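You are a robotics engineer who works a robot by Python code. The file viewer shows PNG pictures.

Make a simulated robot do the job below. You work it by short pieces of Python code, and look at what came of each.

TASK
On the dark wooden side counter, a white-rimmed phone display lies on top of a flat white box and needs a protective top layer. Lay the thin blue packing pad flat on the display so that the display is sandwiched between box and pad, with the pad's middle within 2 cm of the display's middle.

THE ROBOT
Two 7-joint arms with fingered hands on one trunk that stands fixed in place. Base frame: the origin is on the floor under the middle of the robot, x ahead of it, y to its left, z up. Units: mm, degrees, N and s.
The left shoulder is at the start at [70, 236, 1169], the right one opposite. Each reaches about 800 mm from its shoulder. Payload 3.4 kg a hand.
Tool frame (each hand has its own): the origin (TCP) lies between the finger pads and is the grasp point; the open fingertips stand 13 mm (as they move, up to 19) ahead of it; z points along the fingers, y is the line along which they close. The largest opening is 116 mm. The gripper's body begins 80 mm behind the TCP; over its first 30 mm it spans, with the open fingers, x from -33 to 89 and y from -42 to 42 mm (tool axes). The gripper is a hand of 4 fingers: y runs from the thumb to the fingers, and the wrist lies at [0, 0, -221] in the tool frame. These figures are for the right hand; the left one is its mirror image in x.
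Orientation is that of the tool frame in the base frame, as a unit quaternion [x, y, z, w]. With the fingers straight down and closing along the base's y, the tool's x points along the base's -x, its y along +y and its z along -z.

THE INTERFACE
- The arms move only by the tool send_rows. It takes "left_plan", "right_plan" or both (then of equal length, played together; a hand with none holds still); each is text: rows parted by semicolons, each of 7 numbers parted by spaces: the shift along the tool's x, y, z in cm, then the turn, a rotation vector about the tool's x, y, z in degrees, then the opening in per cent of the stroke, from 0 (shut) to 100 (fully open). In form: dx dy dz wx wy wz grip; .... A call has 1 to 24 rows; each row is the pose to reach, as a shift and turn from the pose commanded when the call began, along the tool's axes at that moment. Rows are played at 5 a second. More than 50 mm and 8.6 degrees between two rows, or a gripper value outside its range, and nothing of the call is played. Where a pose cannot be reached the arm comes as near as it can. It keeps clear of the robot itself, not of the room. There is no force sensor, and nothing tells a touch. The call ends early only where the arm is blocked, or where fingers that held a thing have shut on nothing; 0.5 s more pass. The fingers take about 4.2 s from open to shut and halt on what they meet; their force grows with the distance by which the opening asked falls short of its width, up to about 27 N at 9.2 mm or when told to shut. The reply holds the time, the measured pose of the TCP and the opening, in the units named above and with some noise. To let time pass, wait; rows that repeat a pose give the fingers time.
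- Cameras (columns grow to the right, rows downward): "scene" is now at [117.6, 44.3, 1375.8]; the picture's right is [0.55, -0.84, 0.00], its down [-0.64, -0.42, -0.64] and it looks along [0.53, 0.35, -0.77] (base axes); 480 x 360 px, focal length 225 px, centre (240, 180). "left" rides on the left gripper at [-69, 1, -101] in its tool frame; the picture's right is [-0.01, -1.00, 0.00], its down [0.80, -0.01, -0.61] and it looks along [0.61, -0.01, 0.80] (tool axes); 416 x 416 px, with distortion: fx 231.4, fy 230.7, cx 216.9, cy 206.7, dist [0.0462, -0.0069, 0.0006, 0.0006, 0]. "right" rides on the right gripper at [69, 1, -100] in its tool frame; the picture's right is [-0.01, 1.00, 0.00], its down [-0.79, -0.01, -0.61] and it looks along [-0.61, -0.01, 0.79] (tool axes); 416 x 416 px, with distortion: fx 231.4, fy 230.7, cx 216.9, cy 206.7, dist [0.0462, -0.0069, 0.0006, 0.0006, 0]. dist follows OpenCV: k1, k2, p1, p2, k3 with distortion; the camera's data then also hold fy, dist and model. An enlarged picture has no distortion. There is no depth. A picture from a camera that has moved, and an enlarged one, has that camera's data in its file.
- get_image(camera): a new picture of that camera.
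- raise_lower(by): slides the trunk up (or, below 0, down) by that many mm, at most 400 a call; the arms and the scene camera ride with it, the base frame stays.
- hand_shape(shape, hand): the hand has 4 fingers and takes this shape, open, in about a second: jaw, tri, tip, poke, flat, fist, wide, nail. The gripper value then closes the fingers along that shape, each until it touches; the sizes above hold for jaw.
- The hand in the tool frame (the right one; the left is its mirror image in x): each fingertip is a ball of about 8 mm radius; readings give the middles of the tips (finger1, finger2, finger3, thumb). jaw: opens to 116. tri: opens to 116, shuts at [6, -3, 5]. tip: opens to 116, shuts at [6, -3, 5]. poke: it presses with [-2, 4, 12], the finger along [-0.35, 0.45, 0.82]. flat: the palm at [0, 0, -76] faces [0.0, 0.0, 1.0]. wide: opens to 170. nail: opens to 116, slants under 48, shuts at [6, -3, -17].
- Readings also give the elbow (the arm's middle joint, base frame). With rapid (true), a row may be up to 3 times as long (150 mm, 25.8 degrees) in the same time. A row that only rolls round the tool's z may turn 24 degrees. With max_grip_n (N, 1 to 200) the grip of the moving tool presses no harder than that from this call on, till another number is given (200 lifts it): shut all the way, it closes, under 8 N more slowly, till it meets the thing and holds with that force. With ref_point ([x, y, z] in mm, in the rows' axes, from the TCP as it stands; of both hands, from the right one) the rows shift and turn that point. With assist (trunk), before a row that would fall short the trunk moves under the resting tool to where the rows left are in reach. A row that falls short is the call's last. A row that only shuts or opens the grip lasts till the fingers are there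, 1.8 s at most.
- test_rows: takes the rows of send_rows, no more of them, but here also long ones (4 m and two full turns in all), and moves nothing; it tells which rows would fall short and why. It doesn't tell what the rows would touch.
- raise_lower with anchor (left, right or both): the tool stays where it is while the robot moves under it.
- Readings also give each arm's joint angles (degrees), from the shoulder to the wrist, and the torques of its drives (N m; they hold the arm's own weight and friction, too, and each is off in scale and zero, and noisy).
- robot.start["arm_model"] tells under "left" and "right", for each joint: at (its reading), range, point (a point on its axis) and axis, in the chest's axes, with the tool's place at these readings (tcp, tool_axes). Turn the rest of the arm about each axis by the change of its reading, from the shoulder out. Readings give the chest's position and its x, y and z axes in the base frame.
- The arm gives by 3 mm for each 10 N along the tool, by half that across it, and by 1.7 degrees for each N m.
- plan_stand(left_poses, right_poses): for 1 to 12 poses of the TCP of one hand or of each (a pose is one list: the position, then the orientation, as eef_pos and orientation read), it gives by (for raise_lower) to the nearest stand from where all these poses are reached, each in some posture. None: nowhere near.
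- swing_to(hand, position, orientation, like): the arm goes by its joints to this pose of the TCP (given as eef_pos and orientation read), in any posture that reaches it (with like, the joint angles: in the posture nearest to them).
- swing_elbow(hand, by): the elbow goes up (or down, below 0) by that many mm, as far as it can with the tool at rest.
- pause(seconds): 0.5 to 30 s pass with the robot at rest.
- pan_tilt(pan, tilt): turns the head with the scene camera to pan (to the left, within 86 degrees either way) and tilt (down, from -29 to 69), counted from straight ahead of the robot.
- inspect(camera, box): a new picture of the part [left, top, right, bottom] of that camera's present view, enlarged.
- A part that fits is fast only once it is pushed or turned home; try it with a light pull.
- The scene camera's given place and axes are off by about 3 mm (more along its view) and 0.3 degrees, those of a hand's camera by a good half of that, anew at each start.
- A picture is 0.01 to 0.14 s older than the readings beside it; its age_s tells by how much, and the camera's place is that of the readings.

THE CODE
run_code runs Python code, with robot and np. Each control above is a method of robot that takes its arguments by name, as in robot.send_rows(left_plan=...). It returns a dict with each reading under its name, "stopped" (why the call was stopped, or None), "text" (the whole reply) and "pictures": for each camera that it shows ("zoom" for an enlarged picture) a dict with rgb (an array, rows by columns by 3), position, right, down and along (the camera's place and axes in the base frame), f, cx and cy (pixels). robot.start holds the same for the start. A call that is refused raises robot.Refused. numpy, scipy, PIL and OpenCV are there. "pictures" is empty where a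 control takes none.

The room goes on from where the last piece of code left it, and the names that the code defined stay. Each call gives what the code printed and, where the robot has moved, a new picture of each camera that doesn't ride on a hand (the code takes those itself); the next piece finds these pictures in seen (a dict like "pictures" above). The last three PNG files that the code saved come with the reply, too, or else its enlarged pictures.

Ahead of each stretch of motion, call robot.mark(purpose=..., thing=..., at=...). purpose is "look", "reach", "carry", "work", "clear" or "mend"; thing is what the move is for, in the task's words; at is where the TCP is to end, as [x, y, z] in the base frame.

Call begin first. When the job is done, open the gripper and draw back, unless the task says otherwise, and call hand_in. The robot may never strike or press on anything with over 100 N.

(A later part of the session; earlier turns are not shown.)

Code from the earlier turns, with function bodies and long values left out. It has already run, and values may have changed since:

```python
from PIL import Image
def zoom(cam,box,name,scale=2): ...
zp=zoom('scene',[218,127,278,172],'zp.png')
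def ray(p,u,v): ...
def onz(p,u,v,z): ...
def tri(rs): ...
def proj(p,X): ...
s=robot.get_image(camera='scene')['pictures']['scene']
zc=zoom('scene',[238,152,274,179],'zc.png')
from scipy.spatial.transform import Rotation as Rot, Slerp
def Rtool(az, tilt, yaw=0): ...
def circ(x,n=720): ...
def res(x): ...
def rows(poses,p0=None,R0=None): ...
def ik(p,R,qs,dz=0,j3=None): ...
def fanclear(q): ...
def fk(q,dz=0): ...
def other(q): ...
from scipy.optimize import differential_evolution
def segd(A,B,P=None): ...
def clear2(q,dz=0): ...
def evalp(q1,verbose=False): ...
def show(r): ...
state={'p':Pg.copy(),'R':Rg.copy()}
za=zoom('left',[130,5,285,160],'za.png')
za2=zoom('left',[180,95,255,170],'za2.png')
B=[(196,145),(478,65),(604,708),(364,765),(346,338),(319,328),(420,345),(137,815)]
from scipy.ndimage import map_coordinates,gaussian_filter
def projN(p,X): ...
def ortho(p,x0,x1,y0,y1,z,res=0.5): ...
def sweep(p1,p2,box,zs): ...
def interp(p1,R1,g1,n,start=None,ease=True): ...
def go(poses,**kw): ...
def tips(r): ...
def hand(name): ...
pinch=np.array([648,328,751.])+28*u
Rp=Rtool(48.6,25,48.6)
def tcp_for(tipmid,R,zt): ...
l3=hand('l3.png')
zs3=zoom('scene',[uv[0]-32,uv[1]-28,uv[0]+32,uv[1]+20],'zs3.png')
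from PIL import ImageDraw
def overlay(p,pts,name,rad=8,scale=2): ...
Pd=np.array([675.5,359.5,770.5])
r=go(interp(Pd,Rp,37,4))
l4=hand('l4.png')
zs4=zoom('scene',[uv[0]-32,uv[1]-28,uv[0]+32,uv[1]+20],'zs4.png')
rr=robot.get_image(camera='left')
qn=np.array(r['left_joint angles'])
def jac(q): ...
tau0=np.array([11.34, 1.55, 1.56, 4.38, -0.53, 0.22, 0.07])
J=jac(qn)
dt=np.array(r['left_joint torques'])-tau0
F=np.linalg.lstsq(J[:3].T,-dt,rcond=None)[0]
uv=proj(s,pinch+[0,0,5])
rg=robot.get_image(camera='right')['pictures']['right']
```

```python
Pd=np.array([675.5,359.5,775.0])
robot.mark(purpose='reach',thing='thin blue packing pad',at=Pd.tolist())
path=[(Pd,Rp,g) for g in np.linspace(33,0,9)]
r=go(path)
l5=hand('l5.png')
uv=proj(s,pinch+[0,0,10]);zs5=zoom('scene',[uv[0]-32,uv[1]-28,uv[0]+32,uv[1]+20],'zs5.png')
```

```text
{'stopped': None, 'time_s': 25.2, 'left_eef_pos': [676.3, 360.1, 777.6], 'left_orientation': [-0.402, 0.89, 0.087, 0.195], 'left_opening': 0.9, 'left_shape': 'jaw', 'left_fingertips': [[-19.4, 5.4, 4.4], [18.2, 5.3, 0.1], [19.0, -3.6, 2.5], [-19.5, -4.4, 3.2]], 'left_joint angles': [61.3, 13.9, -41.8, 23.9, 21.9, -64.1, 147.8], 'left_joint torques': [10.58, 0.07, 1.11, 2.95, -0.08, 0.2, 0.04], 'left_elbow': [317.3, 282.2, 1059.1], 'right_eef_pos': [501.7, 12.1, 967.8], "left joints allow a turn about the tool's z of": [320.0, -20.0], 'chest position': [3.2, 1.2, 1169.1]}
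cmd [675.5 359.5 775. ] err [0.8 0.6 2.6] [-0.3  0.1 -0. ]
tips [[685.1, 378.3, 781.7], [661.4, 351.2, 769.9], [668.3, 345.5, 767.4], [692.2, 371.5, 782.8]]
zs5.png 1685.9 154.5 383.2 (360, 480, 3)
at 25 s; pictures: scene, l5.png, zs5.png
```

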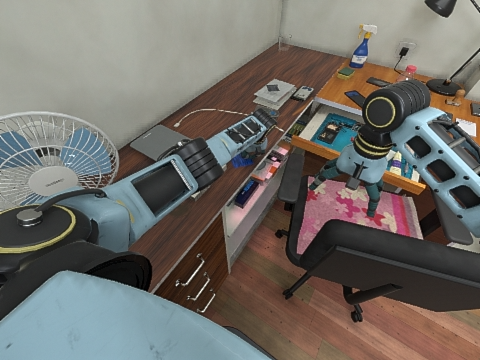

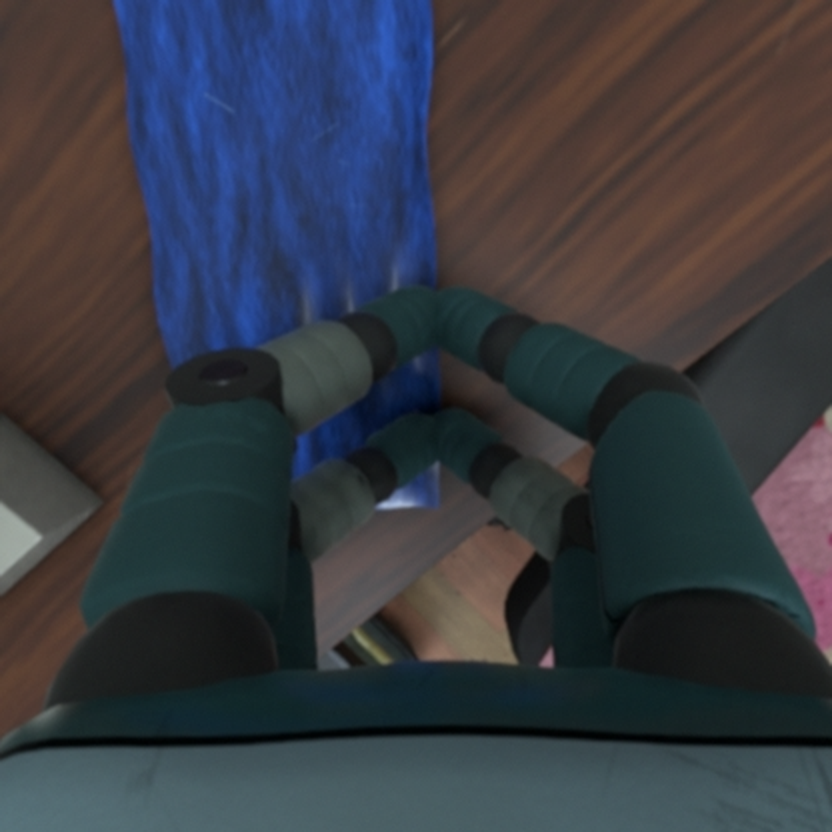

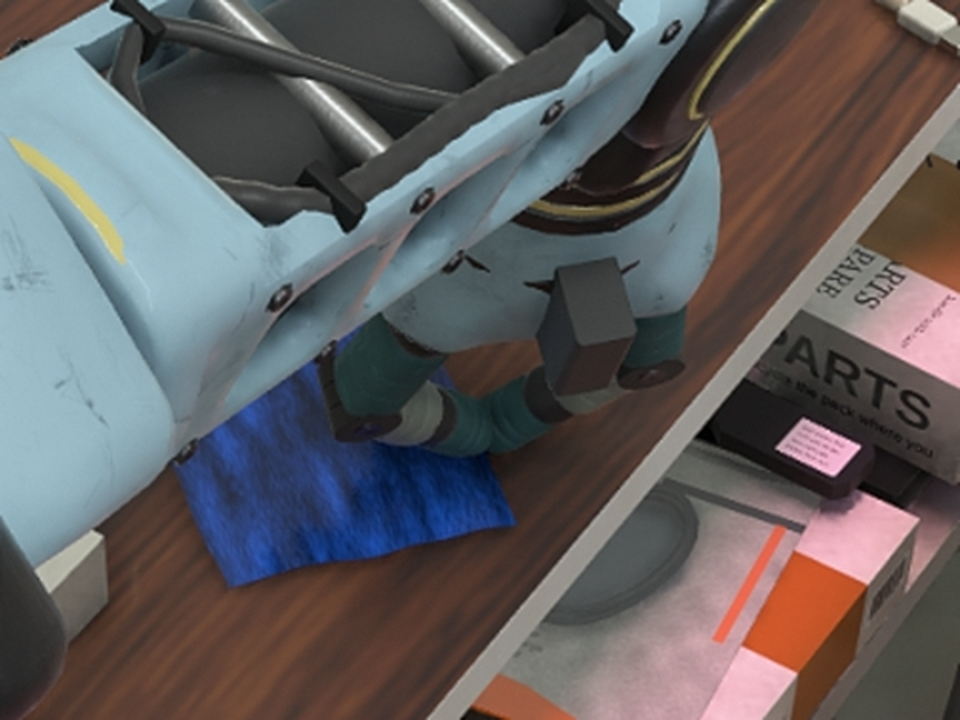

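```python
print([onz(zc,a/2,b/2,751) for a,b in [(583,281),(662,270),(641,211)]])
print([onz(za2,a/2,b/2,751) for a,b in [(604,498),(691,485),(678,395)]])
for z in (751,755):
    print('scene',[onz(zs5,a/2,b/2,z) for a,b in [(231,587),(515,526)]])
    print('hand',[onz(l5,a/2,b/2,z) for a,b in [(438,507),(232,114),(206,94),(311,141),(433,0),(113,0),(166,360)]])
print(tri([ray(zs5,515/2,526/2),ray(l5,438/2,507/2)]))
print('box bottom corner',tri([ray(zs5,107/2,600/2),ray(l5,101/2,503/2)]),'top',tri([ray(zs5,105/2,537/2),ray(l5,42/2,538/2)]))
# register the pad's texture between the high view and this one
box=(580,820,280,520)
I0=ortho(za,*box,752);I1=ortho(l5,*box,752)
def blue(I): I=I.astype(int);return ((I[...,2]-I[...,0]>30)&(I[...,2]-I[...,1]>20))
g0=gaussian_filter(I0[...,2].astype(float),1.5)-gaussian_filter(I0[...,2].astype(float),12)
g1=gaussian_filter(I1[...,2].astype(float),1.5)-gaussian_filter(I1[...,2].astype(float),12)
yy,xx=np.nonzero(blue(I1));W=np.stack([580+xx*.5,520-yy*.5],1)[::5];v1=g1[yy,xx][::5]
pad0=np.array([onz(za,a/2,b/2,752)[:2] for a,b in B[:4]]);c0=pad0.mean(0);print(pad0,c0)
def r2(a):a=np.radians(a);return np.array([[np.cos(a),-np.sin(a)],[np.sin(a),np.cos(a)]])
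def cost(x):
    P=(W-c0-x[:2])@r2(x[2])+c0
    v=map_coordinates(g0,[(520-P[:,1])*2,(P[:,0]-580)*2],order=1);return -np.corrcoef(v,v1)[0,1]
o=differential_evolution(cost,[(-45,-15),(10,40),(-8,8)],seed=0);print(o.x,o.fun)
pad1=(pad0-c0)@r2(o.x[2]).T+c0+o.x[:2];print(pad1,pad1.mean(0))
ax_=(pad1[0]+pad1[1]-pad1[2]-pad1[3]);print(np.degrees(np.arctan2(ax_[1],ax_[0])))
Image.fromarray(np.hstack([I0,I1])).save('o.png')
```

```text
[array([666.9, 310.6, 751. ]), array([675. , 302.1, 751. ]), array([683.8, 310.6, 751. ])]
[array([667.4, 312.6, 751. ]), array([676.5, 303. , 751. ]), array([685.7, 312.4, 751. ])]
scene [array([591.1, 375.6, 751. ]), array([648.4, 326.5, 751. ])]
hand [array([649.9, 326. , 751. ]), array([683.7, 450.9, 751. ]), array([681.9, 458.6, 751. ]), array([695.4, 432.4, 751. ]), array([742.4, 434.7, 751. ]), array([679.6, 487.6, 751. ]), array([619.2, 418. , 751. ])]
scene [array([588.1, 373.5, 755. ]), array([645. , 324.7, 755. ])]
hand [array([651. , 327.4, 755. ]), array([683.9, 448.9, 755. ]), array([682.1, 456.3, 755. ]), array([695.3, 430.9, 755. ]), array([741. , 433.1, 755. ]), array([679.9, 484.5, 755. ]), array([621.2, 416.8, 755. ])]
(array([649.4, 326.3, 750.3]), [np.float64(0.6024786569187218), np.float64(0.6024786569186447)])
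box bottom corner (array([569.8, 399.3, 751.9]), [np.float64(0.5060106970224807), np.float64(0.5060106970224583)]) top (array([570. , 398.9, 775. ]), [np.float64(0.6688406009355881), np.float64(0.6688406009355816)])
[[729.7 483.9]
 [789.4 431.5]
 [676.5 302.8]
 [619.2 353.8]] [703.7 393. ]
[-29.7  24.5   1.6] -0.7001074832056968
[[697.5 509.1]
 [758.7 458.4]
 [649.3 326.7]
 [590.6 376.1]] [674.  417.5]
50.764830302425565
at 25 s; pictures: o.png
```

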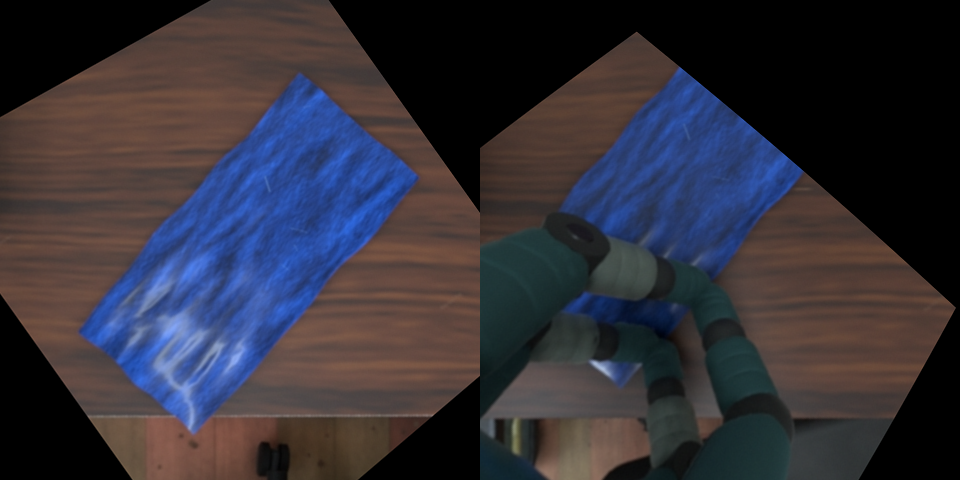

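```python
az=50.8;u=np.array([np.cos(np.radians(az)),np.sin(np.radians(az)),0]);vv=np.array([-u[1],u[0],0])
c1=np.array([674,417.5,752.])
# outline of the pad in its own axes
yy,xx=np.nonzero(blue(I0));Wp=np.stack([580+xx*.5,520-yy*.5],1);Wp=(Wp-c0)@r2(az-1.6)
for a_ in range(-80,81,10):
    m=np.abs(Wp[:,0]-a_)<1;print(a_,Wp[m,1].min().round(1),Wp[m,1].max().round(1),end=' | ')
print(Wp.mean(0),Wp.min(0),Wp.max(0))
G=c1-24*u
Rp=Rtool(az,30,az)
Pd=tcp_for(G+[0,0,7],Rp,4.5);print(Pd)
p_up=state['p']+[0,0,14]
path=[(state['p']+[0,0,7],state['R'],0),(p_up,state['R'],0)]
path+=interp(Pd+[0,0,19],Rp,88,18,start=path[-1])
print(robot.test_rows(left_plan=rows(path+[(Pd-[0,0,3],Rp,88)]))['text'])
print(ik(Pd,Rp,np.array(r['left_joint angles'])))
```

```text
-80 -38.3 39.3 | -70 -39.1 40.4 | -60 -39.8 40.8 | -50 -40.5 40.4 | -40 -40.2 40.7 | -30 -39.9 41.8 | -20 -39.5 42.7 | -10 -40.3 41.7 | 0 -40.3 40.6 | 10 -39.6 40.9 | 20 -38.9 41.3 | 30 -39.3 41.2 | 40 -41.1 39.5 | 50 -41.5 39.0 | 60 -40.8 39.7 | 70 -40.2 39.4 | 80 -40.2 39.7 | [0.3 0.3] [-86.4 -41.6] [86.5 42.7]
[667.8 409.9 772.4]
every row is in reach
left fingertips at the last pose, as now bent (base frame): [[676.0, 427.0, 776.0], [654.0, 401.0, 759.0], [661.0, 396.0, 757.0], [683.0, 421.0, 776.0]]
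(array([ 57.3,  19.8, -42.5,  29.5,  19.3, -61.7, 151.2]), np.float64(0.00010282022096489603))
at 25 s; pictures: scene
```

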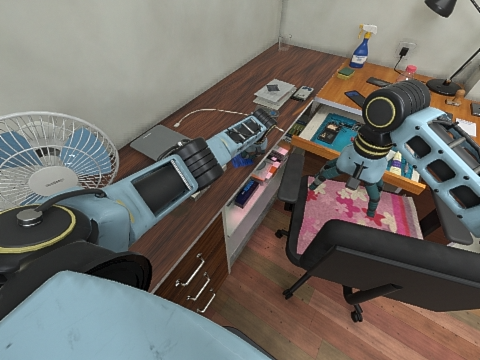

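```python
G=c1-20*u+0.5*vv
Pd=tcp_for(G+[0,0,7],Rp,4.5)
path=[(state['p']+[0,0,7],state['R'],0),(p_up,state['R'],0)]
path+=interp(Pd+[0,0,19],Rp,88,18,start=path[-1])
robot.mark(purpose='mend',thing='thin blue packing pad',at=Pd.round().tolist())
r=go(path)
l6=hand('l6.png')
uv=proj(s,G+[0,0,10]);zs6=zoom('scene',[uv[0]-32,uv[1]-24,uv[0]+32,uv[1]+24],'zs6.png')
tp=tips(r)[1:3].copy();tp[:,2]=752
overlay(l6,tp,'o6.png')
```

```text
{'stopped': None, 'time_s': 29.6, 'left_eef_pos': [671.2, 411.7, 790.9], 'left_orientation': [-0.414, 0.873, 0.113, 0.233], 'left_opening': 103.8, 'left_shape': 'jaw', 'left_fingertips': [[-19.2, 59.4, 5.2], [18.8, 58.4, 5.3], [19.6, -60.0, 5.7], [-18.9, -59.7, 5.1]], 'left_joint angles': [56.0, 22.4, -41.0, 36.9, 18.8, -66.7, 151.4], 'left_joint torques': [11.25, 1.26, 1.67, 4.23, -0.65, 0.2, 0.08], 'left_elbow': [299.5, 321.4, 1039.1], 'right_eef_pos': [502.2, 12.4, 967.5], "left joints allow a turn about the tool's z of": [330.0, -20.0], 'chest position': [3.7, 1.7, 1170.1]}
cmd [669.9 413.3 791.4] err [ 1.3 -1.6 -0.5] [0.2 0.2 0. ]
tips [[637.3, 464.1, 796.3], [617.3, 438.1, 777.2], [708.7, 362.9, 775.9], [729.4, 388.6, 795.7]]
zs6.png 1685.9 246.7 387.0 (360, 480, 3)
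at 30 s; pictures: scene, l6.png, zs6.png, o6.png
```

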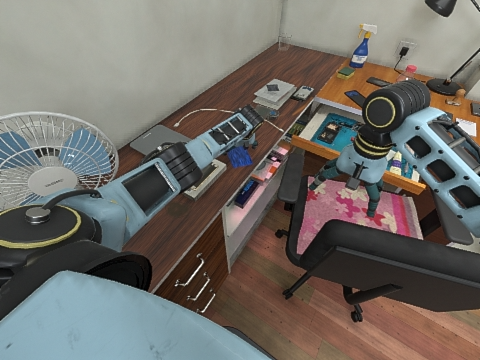

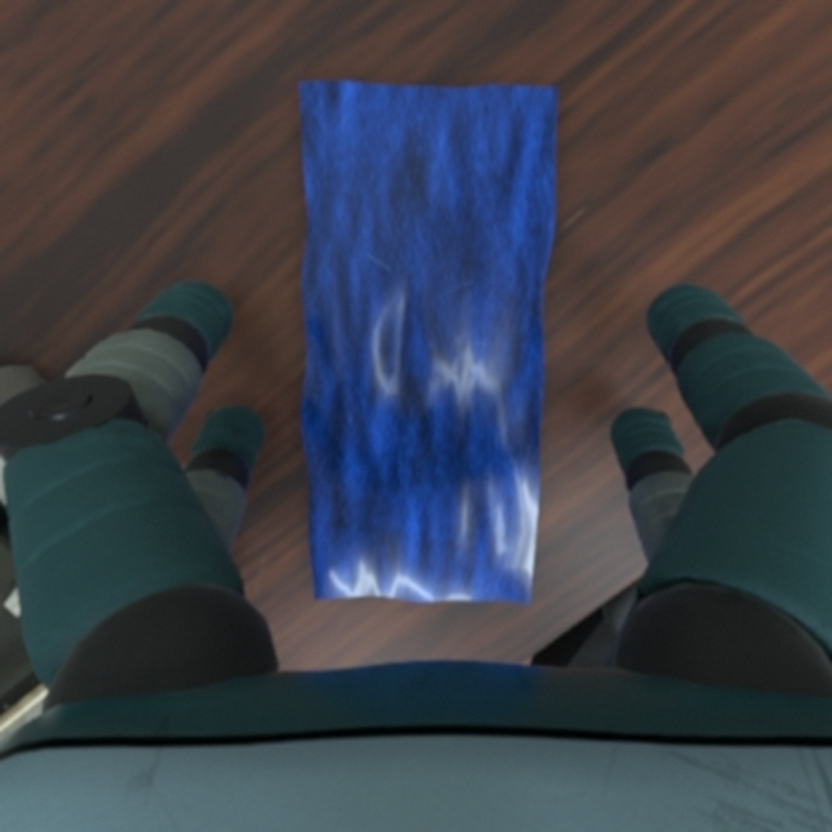

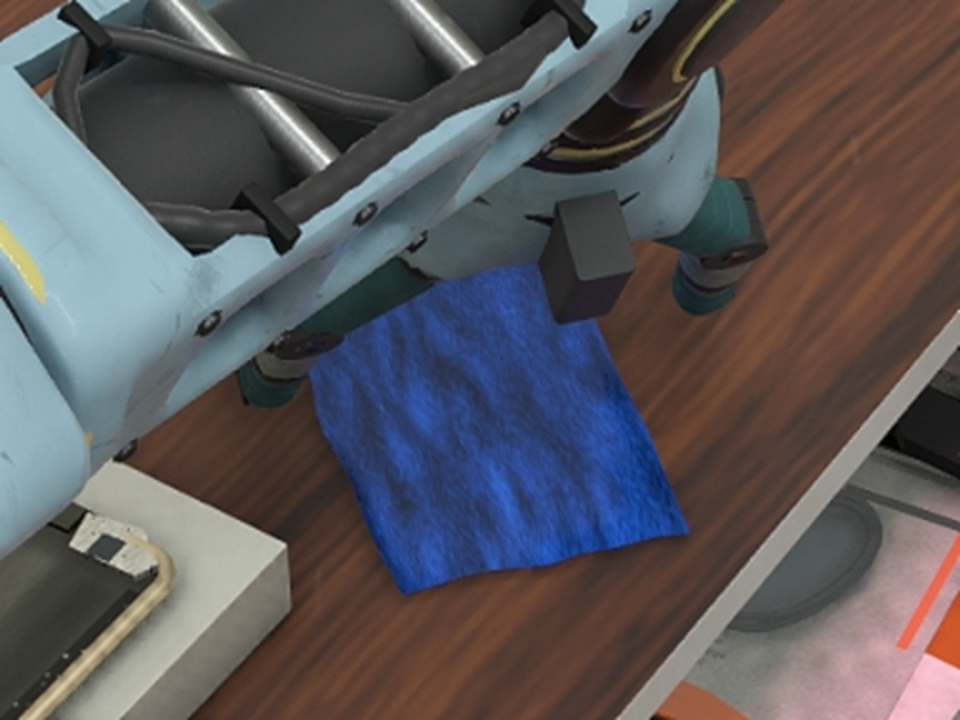

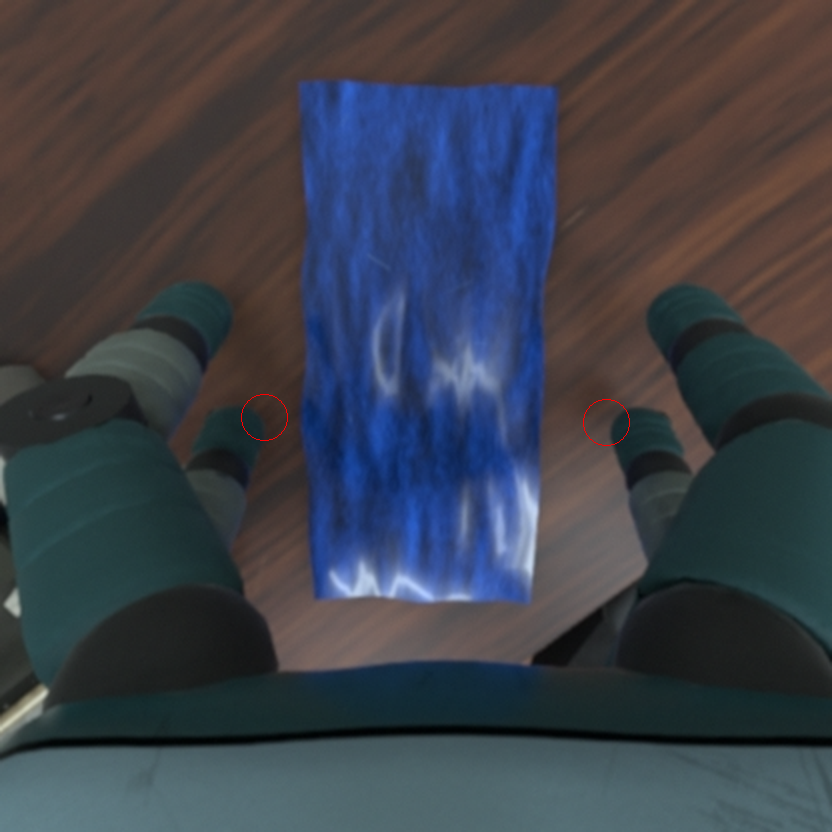

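```python
pad2=np.array([onz(l6,a/2,b/2,752) for a,b in [(299,81),(558,87),(531,603),(315,599)]]);print(pad2,pad2.mean(0))
Pd=state['p']+4*vv;Pd[2]=775
robot.mark(purpose='reach',thing='thin blue packing pad',at=Pd.round().tolist())
r=go(interp(Pd,Rp,84,5))
l7=hand('l7.png')
zs7=zoom('scene',[uv[0]-32,uv[1]-24,uv[0]+32,uv[1]+24],'zs7.png')
```

```text
[[696.7 510.5 752. ]
 [758.6 458.8 752. ]
 [648.  326.3 752. ]
 [587.9 376.5 752. ]] [672.8 418.  752. ]
{'stopped': None, 'time_s': 31.0, 'left_eef_pos': [669.7, 414.8, 776.4], 'left_orientation': [-0.413, 0.873, 0.111, 0.235], 'left_opening': 97.7, 'left_shape': 'jaw', 'left_fingertips': [[-18.9, 56.9, 5.0], [18.7, 57.0, 5.2], [18.9, -56.8, 5.4], [-18.8, -57.9, 3.4]], 'left_joint angles': [56.2, 20.9, -41.0, 32.4, 18.4, -63.1, 150.9], 'left_joint torques': [8.94, 0.37, 1.33, 2.08, 0.26, -0.04, -0.05], 'left_elbow': [297.2, 316.2, 1040.5], 'right_eef_pos': [501.7, 12.0, 967.7], "left joints allow a turn about the tool's z of": [330.0, -20.0], 'chest position': [3.5, 1.3, 1170.5]}
cmd [666.8 415.9 775. ] err [ 2.9 -1.1  1.4] [ 0.1 -0.1 -0.2]
tips [[637.7, 465.5, 781.5], [617.0, 440.5, 762.5], [705.0, 368.2, 762.3], [725.9, 392.0, 782.9]]
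zs7.png 1685.9 246.7 387.0 (360, 480, 3)
at 31 s; pictures: scene, l7.png, zs7.png
```

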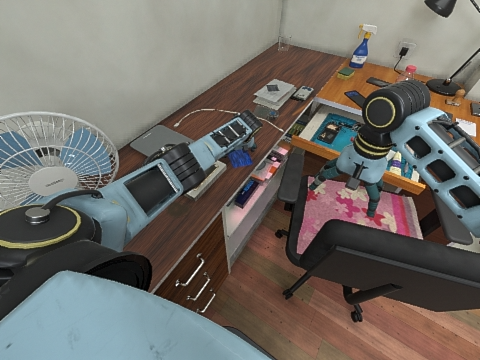

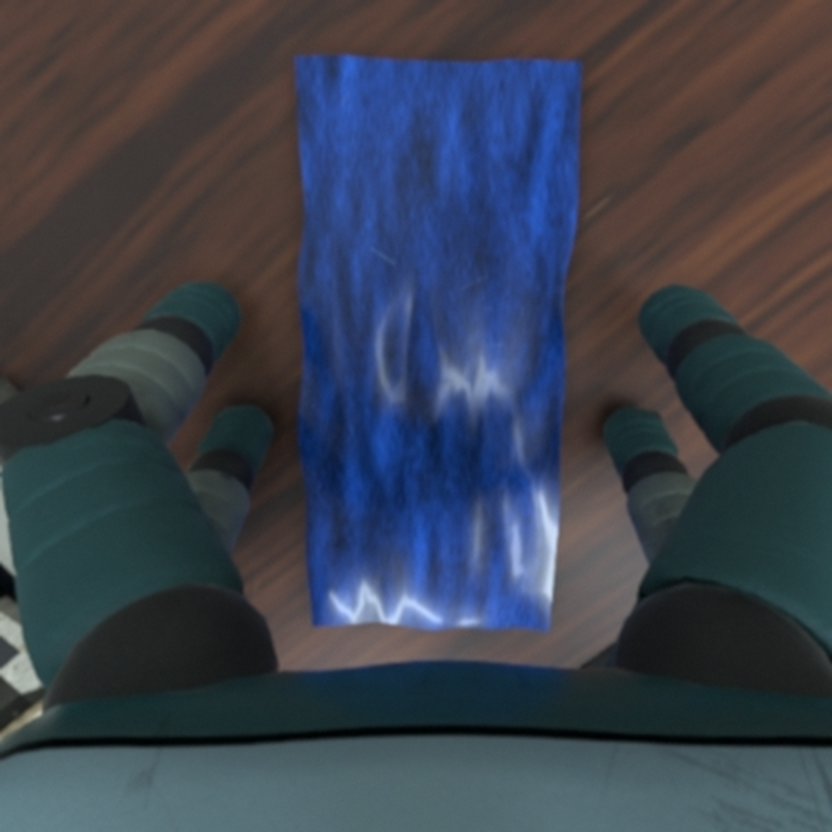

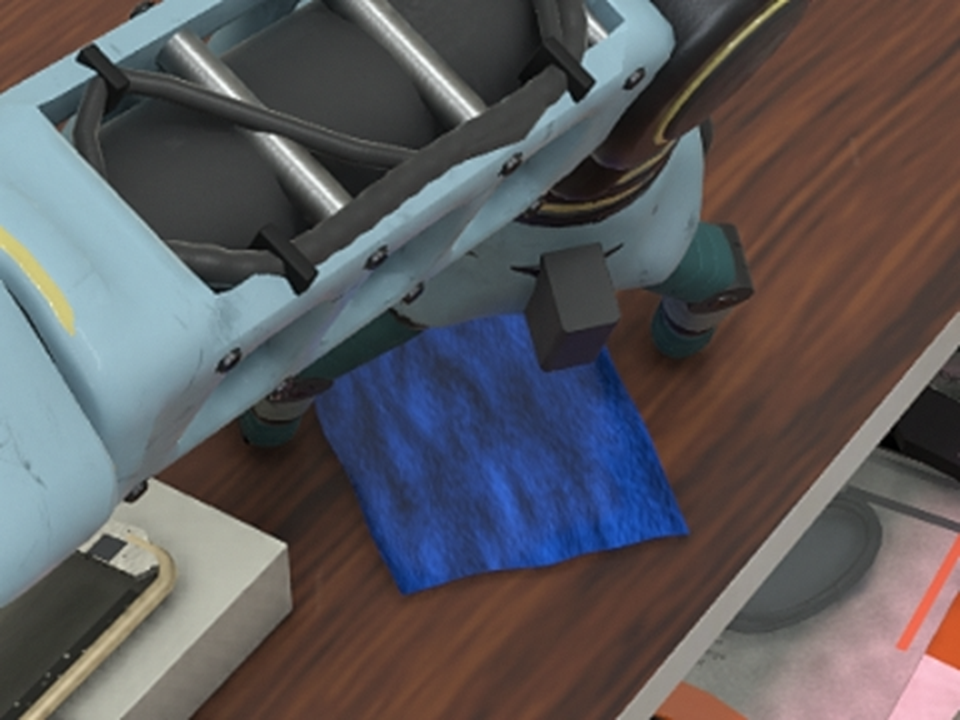

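```python
Pd=state['p']+[0,0,0.5]
r=go([(Pd,Rp,g) for g in np.linspace(80,58,7)]+[(Pd,Rp,58)],max_grip_n=10)
l8=hand('l8.png')
zs8=zoom('scene',[uv[0]-32,uv[1]-24,uv[0]+32,uv[1]+24],'zs8.png')
```

```text
{'stopped': None, 'time_s': 36.2, 'left_eef_pos': [667.8, 414.4, 778.0], 'left_orientation': [-0.413, 0.873, 0.111, 0.233], 'left_opening': 67.5, 'left_shape': 'jaw', 'left_fingertips': [[-19.7, 41.4, 5.5], [18.7, 41.4, 4.4], [18.7, -44.7, 3.7], [-18.6, -42.7, 5.0]], 'left_joint angles': [56.0, 21.3, -40.8, 33.2, 18.6, -63.7, 150.7], 'left_joint torques': [8.61, 1.12, 1.07, 1.59, -0.01, -0.12, 0.09], 'left_elbow': [299.3, 317.8, 1042.9], 'right_eef_pos': [501.9, 11.7, 967.7], "left joints allow a turn about the tool's z of": [330.0, -20.0], 'chest position': [3.7, 1.0, 1170.4]}
cmd [666.8 415.9 775.5] err [ 1.  -1.5  2.5] [-0.   0.1 -0.1]
tips [[648.4, 456.0, 783.1], [626.9, 429.8, 764.9], [693.3, 375.0, 765.4], [712.6, 401.7, 782.9]]
zs8.png 1685.9 246.7 387.0 (360, 480, 3)
at 36 s; pictures: scene, l8.png, zs8.png
```

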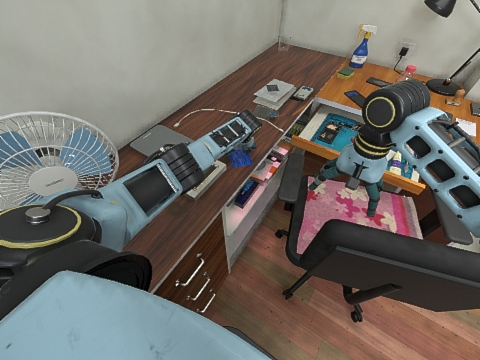

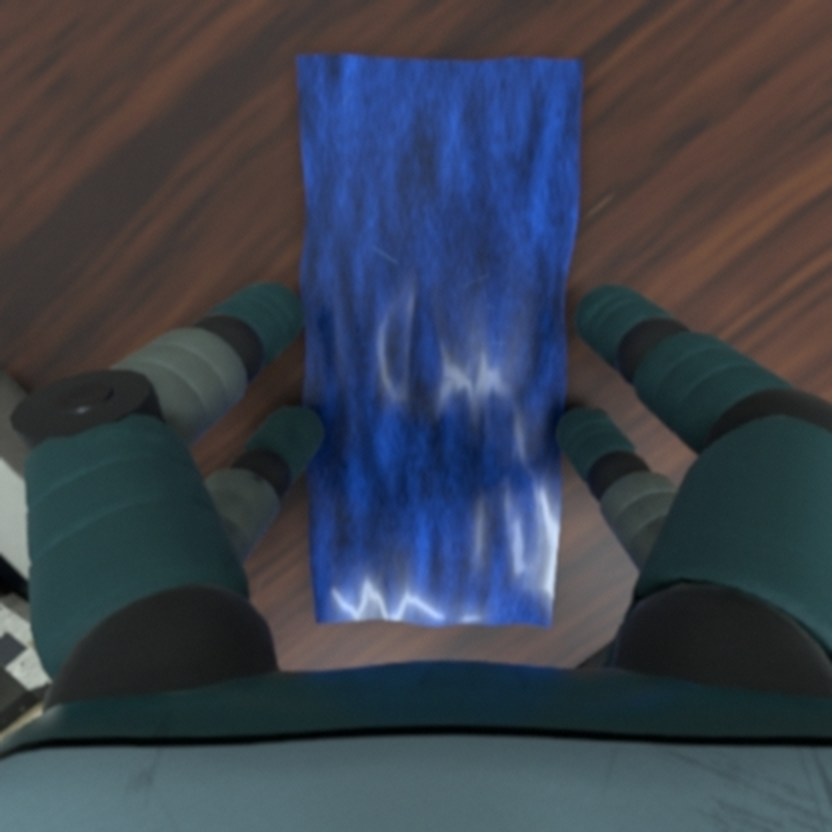

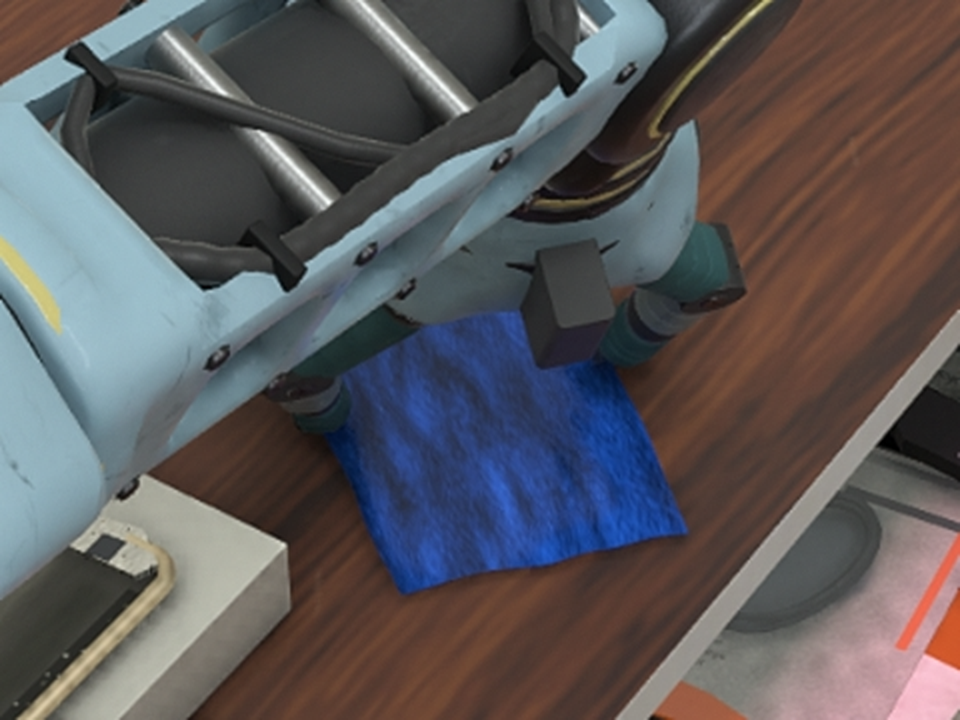

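```python
za8=zoom('left',[115,180,185,250],'za8.png')
zb8=zoom('left',[255,180,325,250],'zb8.png')
t3=tips(r)[2];uv3=proj(s,t3-[0,0,4])
zc8=zoom('scene',[uv3[0]-10,uv3[1]-7.5,uv3[0]+10,uv3[1]+7.5],'zc8.png')
```

```text
za8.png 1373.5 602.3 158.9 (416, 416, 3)
zb8.png 1375.1 -222.7 158.6 (416, 416, 3)
zc8.png 3596.5 91.2 653.6 (360, 480, 3)
at 36 s; pictures: za8.png, zb8.png, zc8.png
```

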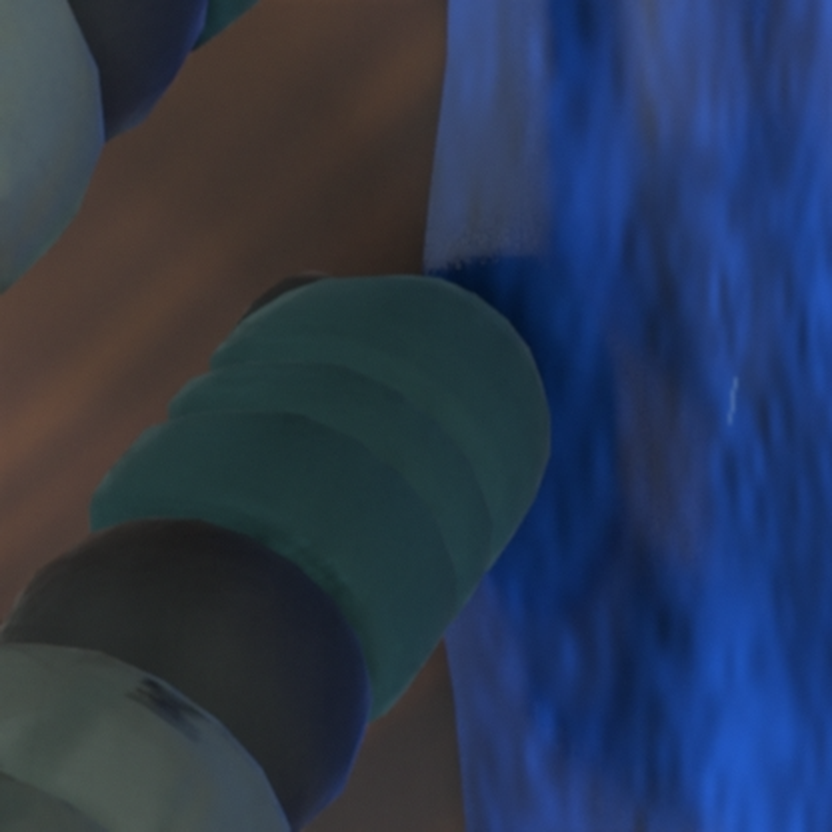

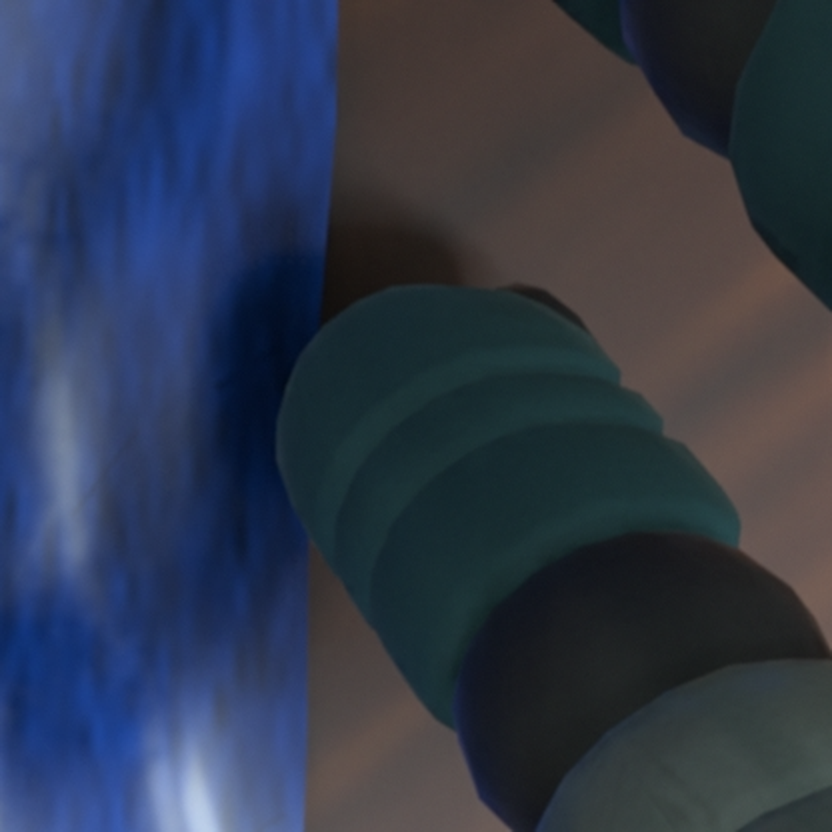

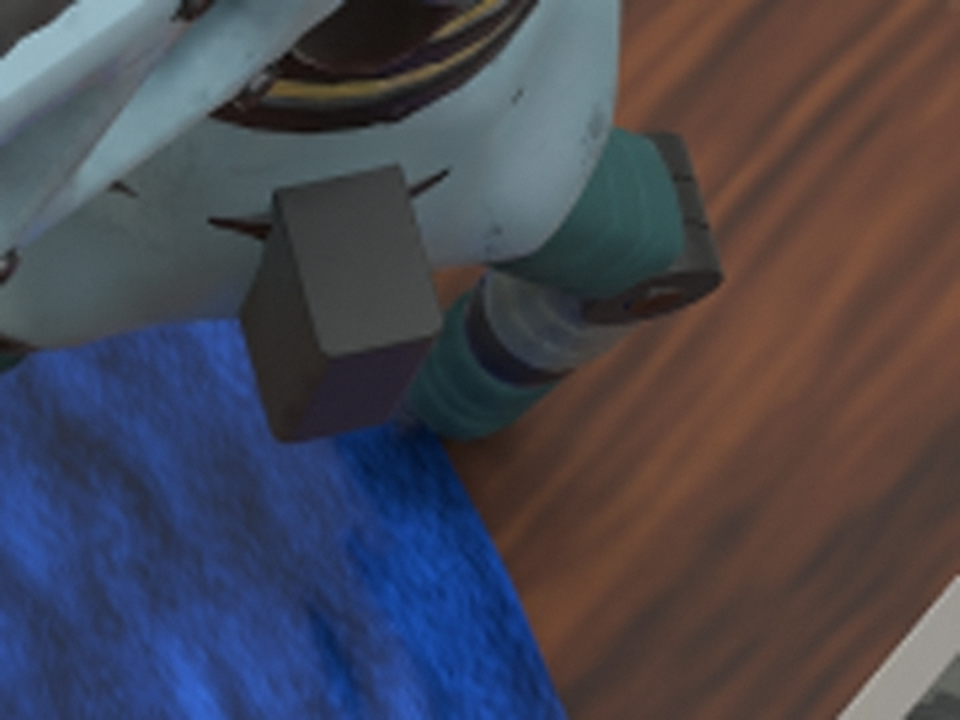

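```python
Pd=state['p']+[0,0,0.5]
r=go([(Pd,Rp,g) for g in (54,50,46,44,44)])
l9=hand('l9.png')
zs9=zoom('scene',[uv[0]-32,uv[1]-24,uv[0]+32,uv[1]+24],'zs9.png')
print(r['text'])
```

```text
{'stopped': None, 'time_s': 38.7, 'left_eef_pos': [667.4, 415.0, 778.5], 'left_orientation': [-0.414, 0.873, 0.112, 0.233], 'left_opening': 53.2, 'left_shape': 'jaw', 'left_fingertips': [[-18.9, 34.4, 4.8], [19.1, 35.8, 5.2], [18.2, -35.6, 5.6], [-19.2, -33.3, 5.8]], 'left_joint angles': [56.1, 21.3, -40.8, 33.2, 18.6, -63.8, 150.7], 'left_joint torques': [8.75, 1.04, 1.05, 1.87, 0.02, 0.04, 0.09], 'left_elbow': [300.9, 317.5, 1041.9], 'right_eef_pos': [501.6, 11.6, 967.9], "left joints allow a turn about the tool's z of": [330.0, -20.0], 'chest position': [3.3, 0.9, 1170.5]}
cmd [666.8 415.9 776. ] err [ 0.6 -0.9  2.5] [ 0.1  0.1 -0. ]
tips [[652.6, 451.3, 783.9], [630.8, 426.8, 764.6], [686.8, 382.5, 764.5], [705.6, 409.1, 783.0]]
zs9.png 1685.9 246.7 387.0 (360, 480, 3)
time_s: 38.7
left_eef_pos: [667.4, 415.0, 778.5]
left_orientation: [-0.414, 0.873, 0.112, 0.233]
left_opening: 53.2
left_shape: jaw
left_fingertips: [[-18.9, 34.4, 4.8], [19.1, 35.8, 5.2], [18.2, -35.6, 5.6], [-19.2, -33.3, 5.8]]
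left_joint angles: [56.1, 21.3, -40.8, 33.2, 18.6, -63.8, 150.7]
left_joint torques: [8.75, 1.04, 1.05, 1.87, 0.02, 0.04, 0.09]
left_elbow: [300.9, 317.5, 1041.9]
right_eef_pos: [501.6, 11.6, 967.9]
right_orientation: [0.001, 1.0, -0.001, -0.001]
right_opening: 115.8
right_shape: jaw
right_fingertips: [[18.9, 66.1, 4.8], [-19.2, 66.5, 5.5], [-19.6, -65.6, 4.3], [18.8, -65.4, 4.5]]
right_joint angles: [76.4, 5.7, -67.3, 73.8, 70.3, -106.0, -27.3]
right_joint torques: [12.42, -1.4, 5.1, 2.22, 0.03, -0.16, -0.21]
right_elbow: [340.8, -240.5, 1118.8]
left joints allow a turn about the tool's z of: [330.0, -20.0]
trunk travel left (down, up): [-675.0, 265.0]
chest position: [3.3, 0.9, 1170.5]
chest axes: [[1.0, 0.0, -0.0024], [0.0, 1.0, -0.0001], [0.0024, 0.0001, 1.0]]
head pan, tilt: [33.1, 50.2]
at 39 s; pictures: scene, l9.png, zs9.png
```

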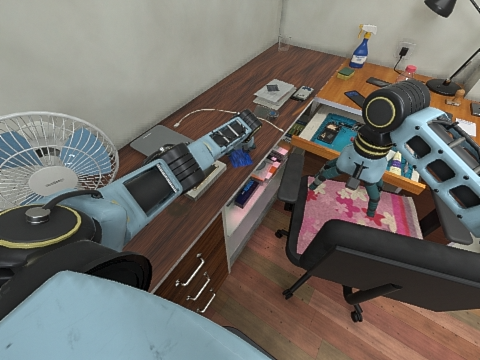

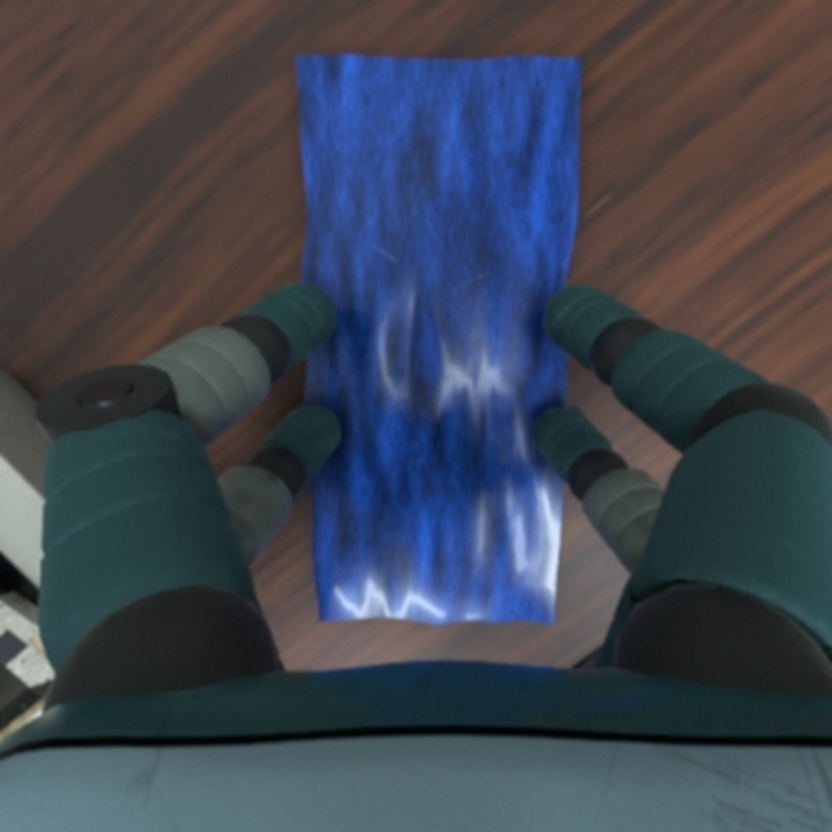

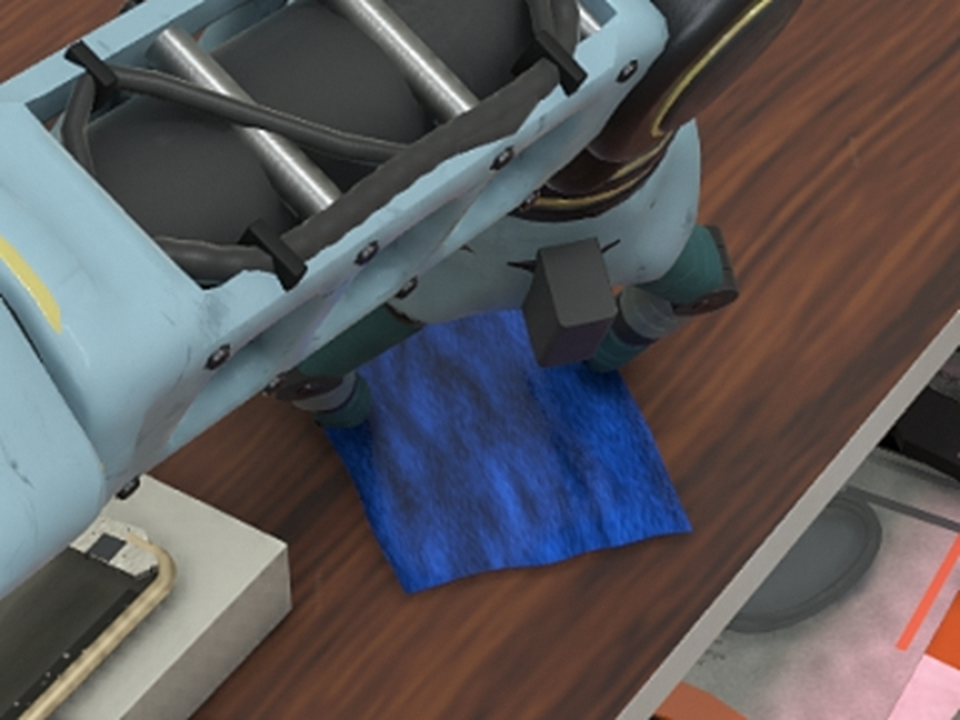

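```python
Pd=state['p']+[0,0,0.5]
r=go([(Pd,Rp,g) for g in (40,36,34,34)])
l10=hand('l10.png')
zs10=zoom('scene',[uv[0]-32,uv[1]-24,uv[0]+32,uv[1]+24],'zs10.png')
```

```text
{'stopped': None, 'time_s': 40.7, 'left_eef_pos': [667.3, 414.7, 779.0], 'left_orientation': [-0.413, 0.874, 0.11, 0.233], 'left_opening': 45.2, 'left_shape': 'jaw', 'left_fingertips': [[-18.0, 28.1, 4.9], [18.9, 35.2, 6.3], [18.1, -35.6, 5.6], [-19.2, -26.5, 3.6]], 'left_joint angles': [55.8, 21.5, -40.8, 34.0, 18.6, -64.1, 150.8], 'left_joint torques': [9.07, 1.04, 1.46, 2.14, -0.04, 0.11, 0.02], 'left_elbow': [297.3, 319.0, 1040.5], 'right_eef_pos': [501.7, 11.8, 967.8], "left joints allow a turn about the tool's z of": [330.0, -20.0], 'chest position': [3.3, 1.1, 1170.4]}
cmd [666.8 415.9 776.5] err [ 0.5 -1.2  2.5] [-0.1  0.1 -0.2]
tips [[657.1, 446.5, 783.7], [631.7, 426.8, 764.1], [686.6, 382.1, 765.1], [699.5, 412.1, 785.4]]
zs10.png 1685.9 246.7 387.0 (360, 480, 3)
at 41 s; pictures: scene, l10.png, zs10.png
```

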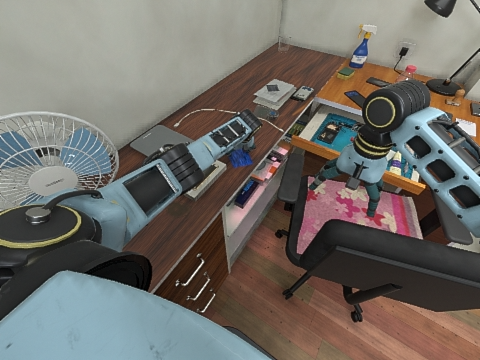

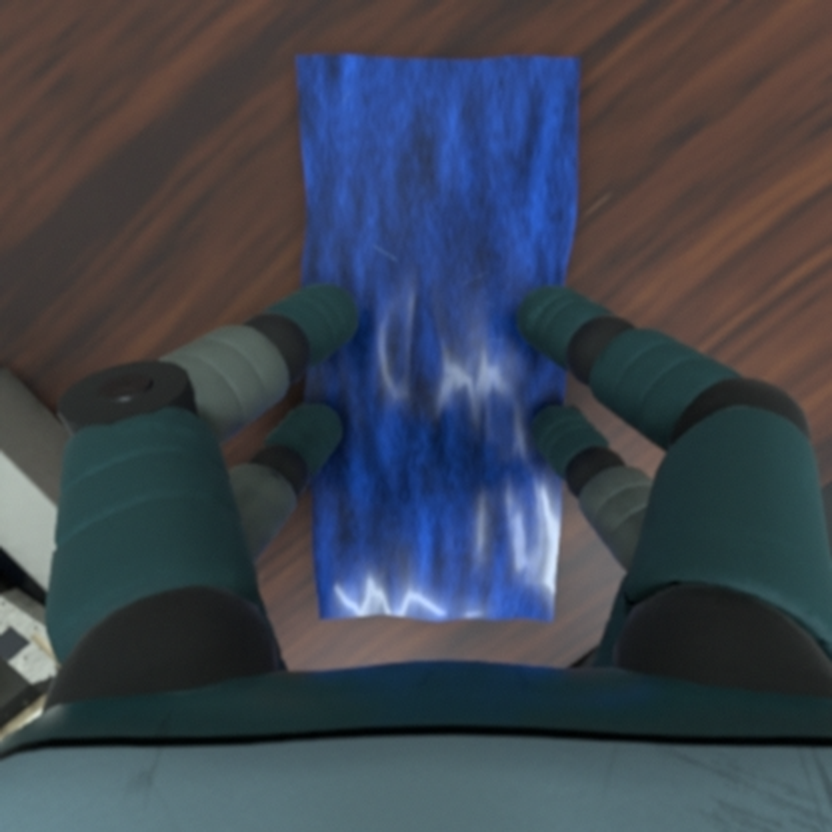

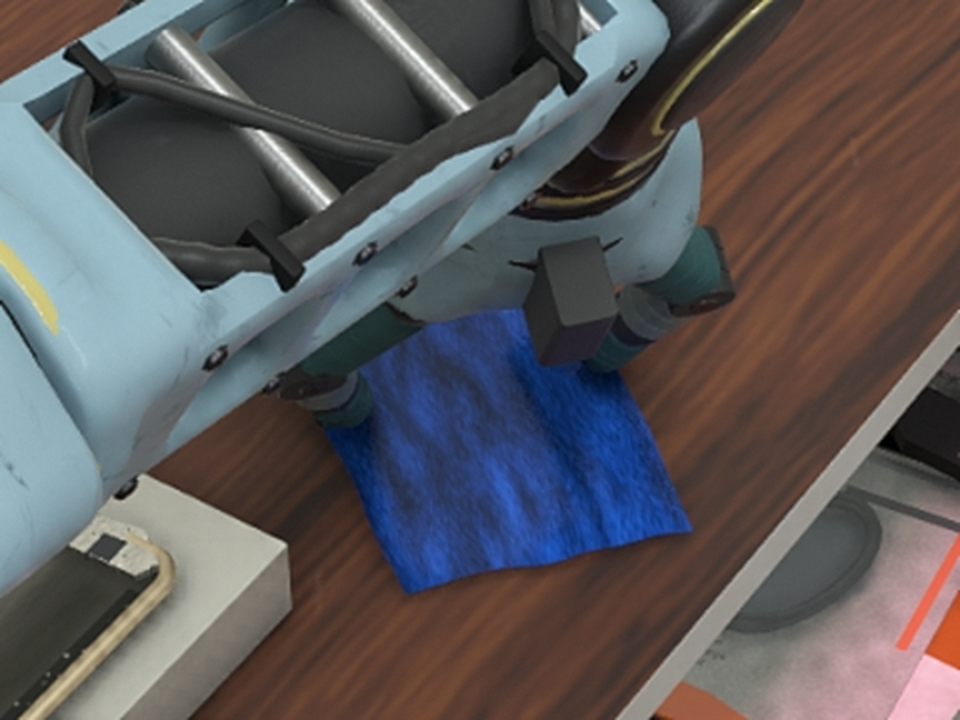

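```python
r_grip=r;P_grip=np.array(r['left_eef_pos']);R_grip=Rot.from_quat(r['left_orientation']).as_matrix()
pad3=np.array([onz(l10,a/2,b/2,752) for a,b in [(296,56),(580,58),(552,620),(320,618)]]);print(pad3,pad3.mean(0))
robot.mark(purpose='carry',thing='thin blue packing pad',at=[475,448,812])
p_=state['p'].copy()
r=go([(p_+[0,0,h],Rp,34) for h in (3,7,12,18,24)])
l11=hand('l11.png')
zs11=zoom('scene',[uv[0]-32,uv[1]-28,uv[0]+32,uv[1]+20],'zs11.png')
```

```text
[[696.1 512.2 752. ]
 [759.4 460.7 752. ]
 [648.5 325.9 752. ]
 [587.6 376.1 752. ]] [672.9 418.7 752. ]
{'stopped': None, 'time_s': 42.3, 'left_eef_pos': [668.2, 417.2, 800.4], 'left_orientation': [-0.413, 0.873, 0.11, 0.233], 'left_opening': 45.4, 'left_shape': 'jaw', 'left_fingertips': [[-18.0, 28.1, 4.9], [18.9, 35.2, 6.3], [18.1, -35.6, 5.6], [-19.2, -26.5, 3.6]], 'left_joint angles': [54.9, 24.3, -39.7, 41.1, 19.1, -69.0, 150.8], 'left_joint torques': [11.95, 1.52, 1.77, 3.67, -0.68, 0.26, 0.07], 'left_elbow': [293.7, 332.6, 1040.4], 'right_eef_pos': [502.2, 12.4, 967.6], "left joints allow a turn about the tool's z of": [330.0, -20.0], 'chest position': [4.8, 1.0, 1170.1]}
cmd [666.8 415.9 800.5] err [ 1.4  1.3 -0.1] [-0.1  0.1 -0.2]
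tips [[657.9, 449.0, 805.1], [632.6, 429.3, 785.5], [687.5, 384.6, 786.5], [700.4, 414.6, 806.9]]
zs11.png 1685.9 246.7 417.0 (360, 480, 3)
at 42 s; pictures: scene, l11.png, zs11.png
```

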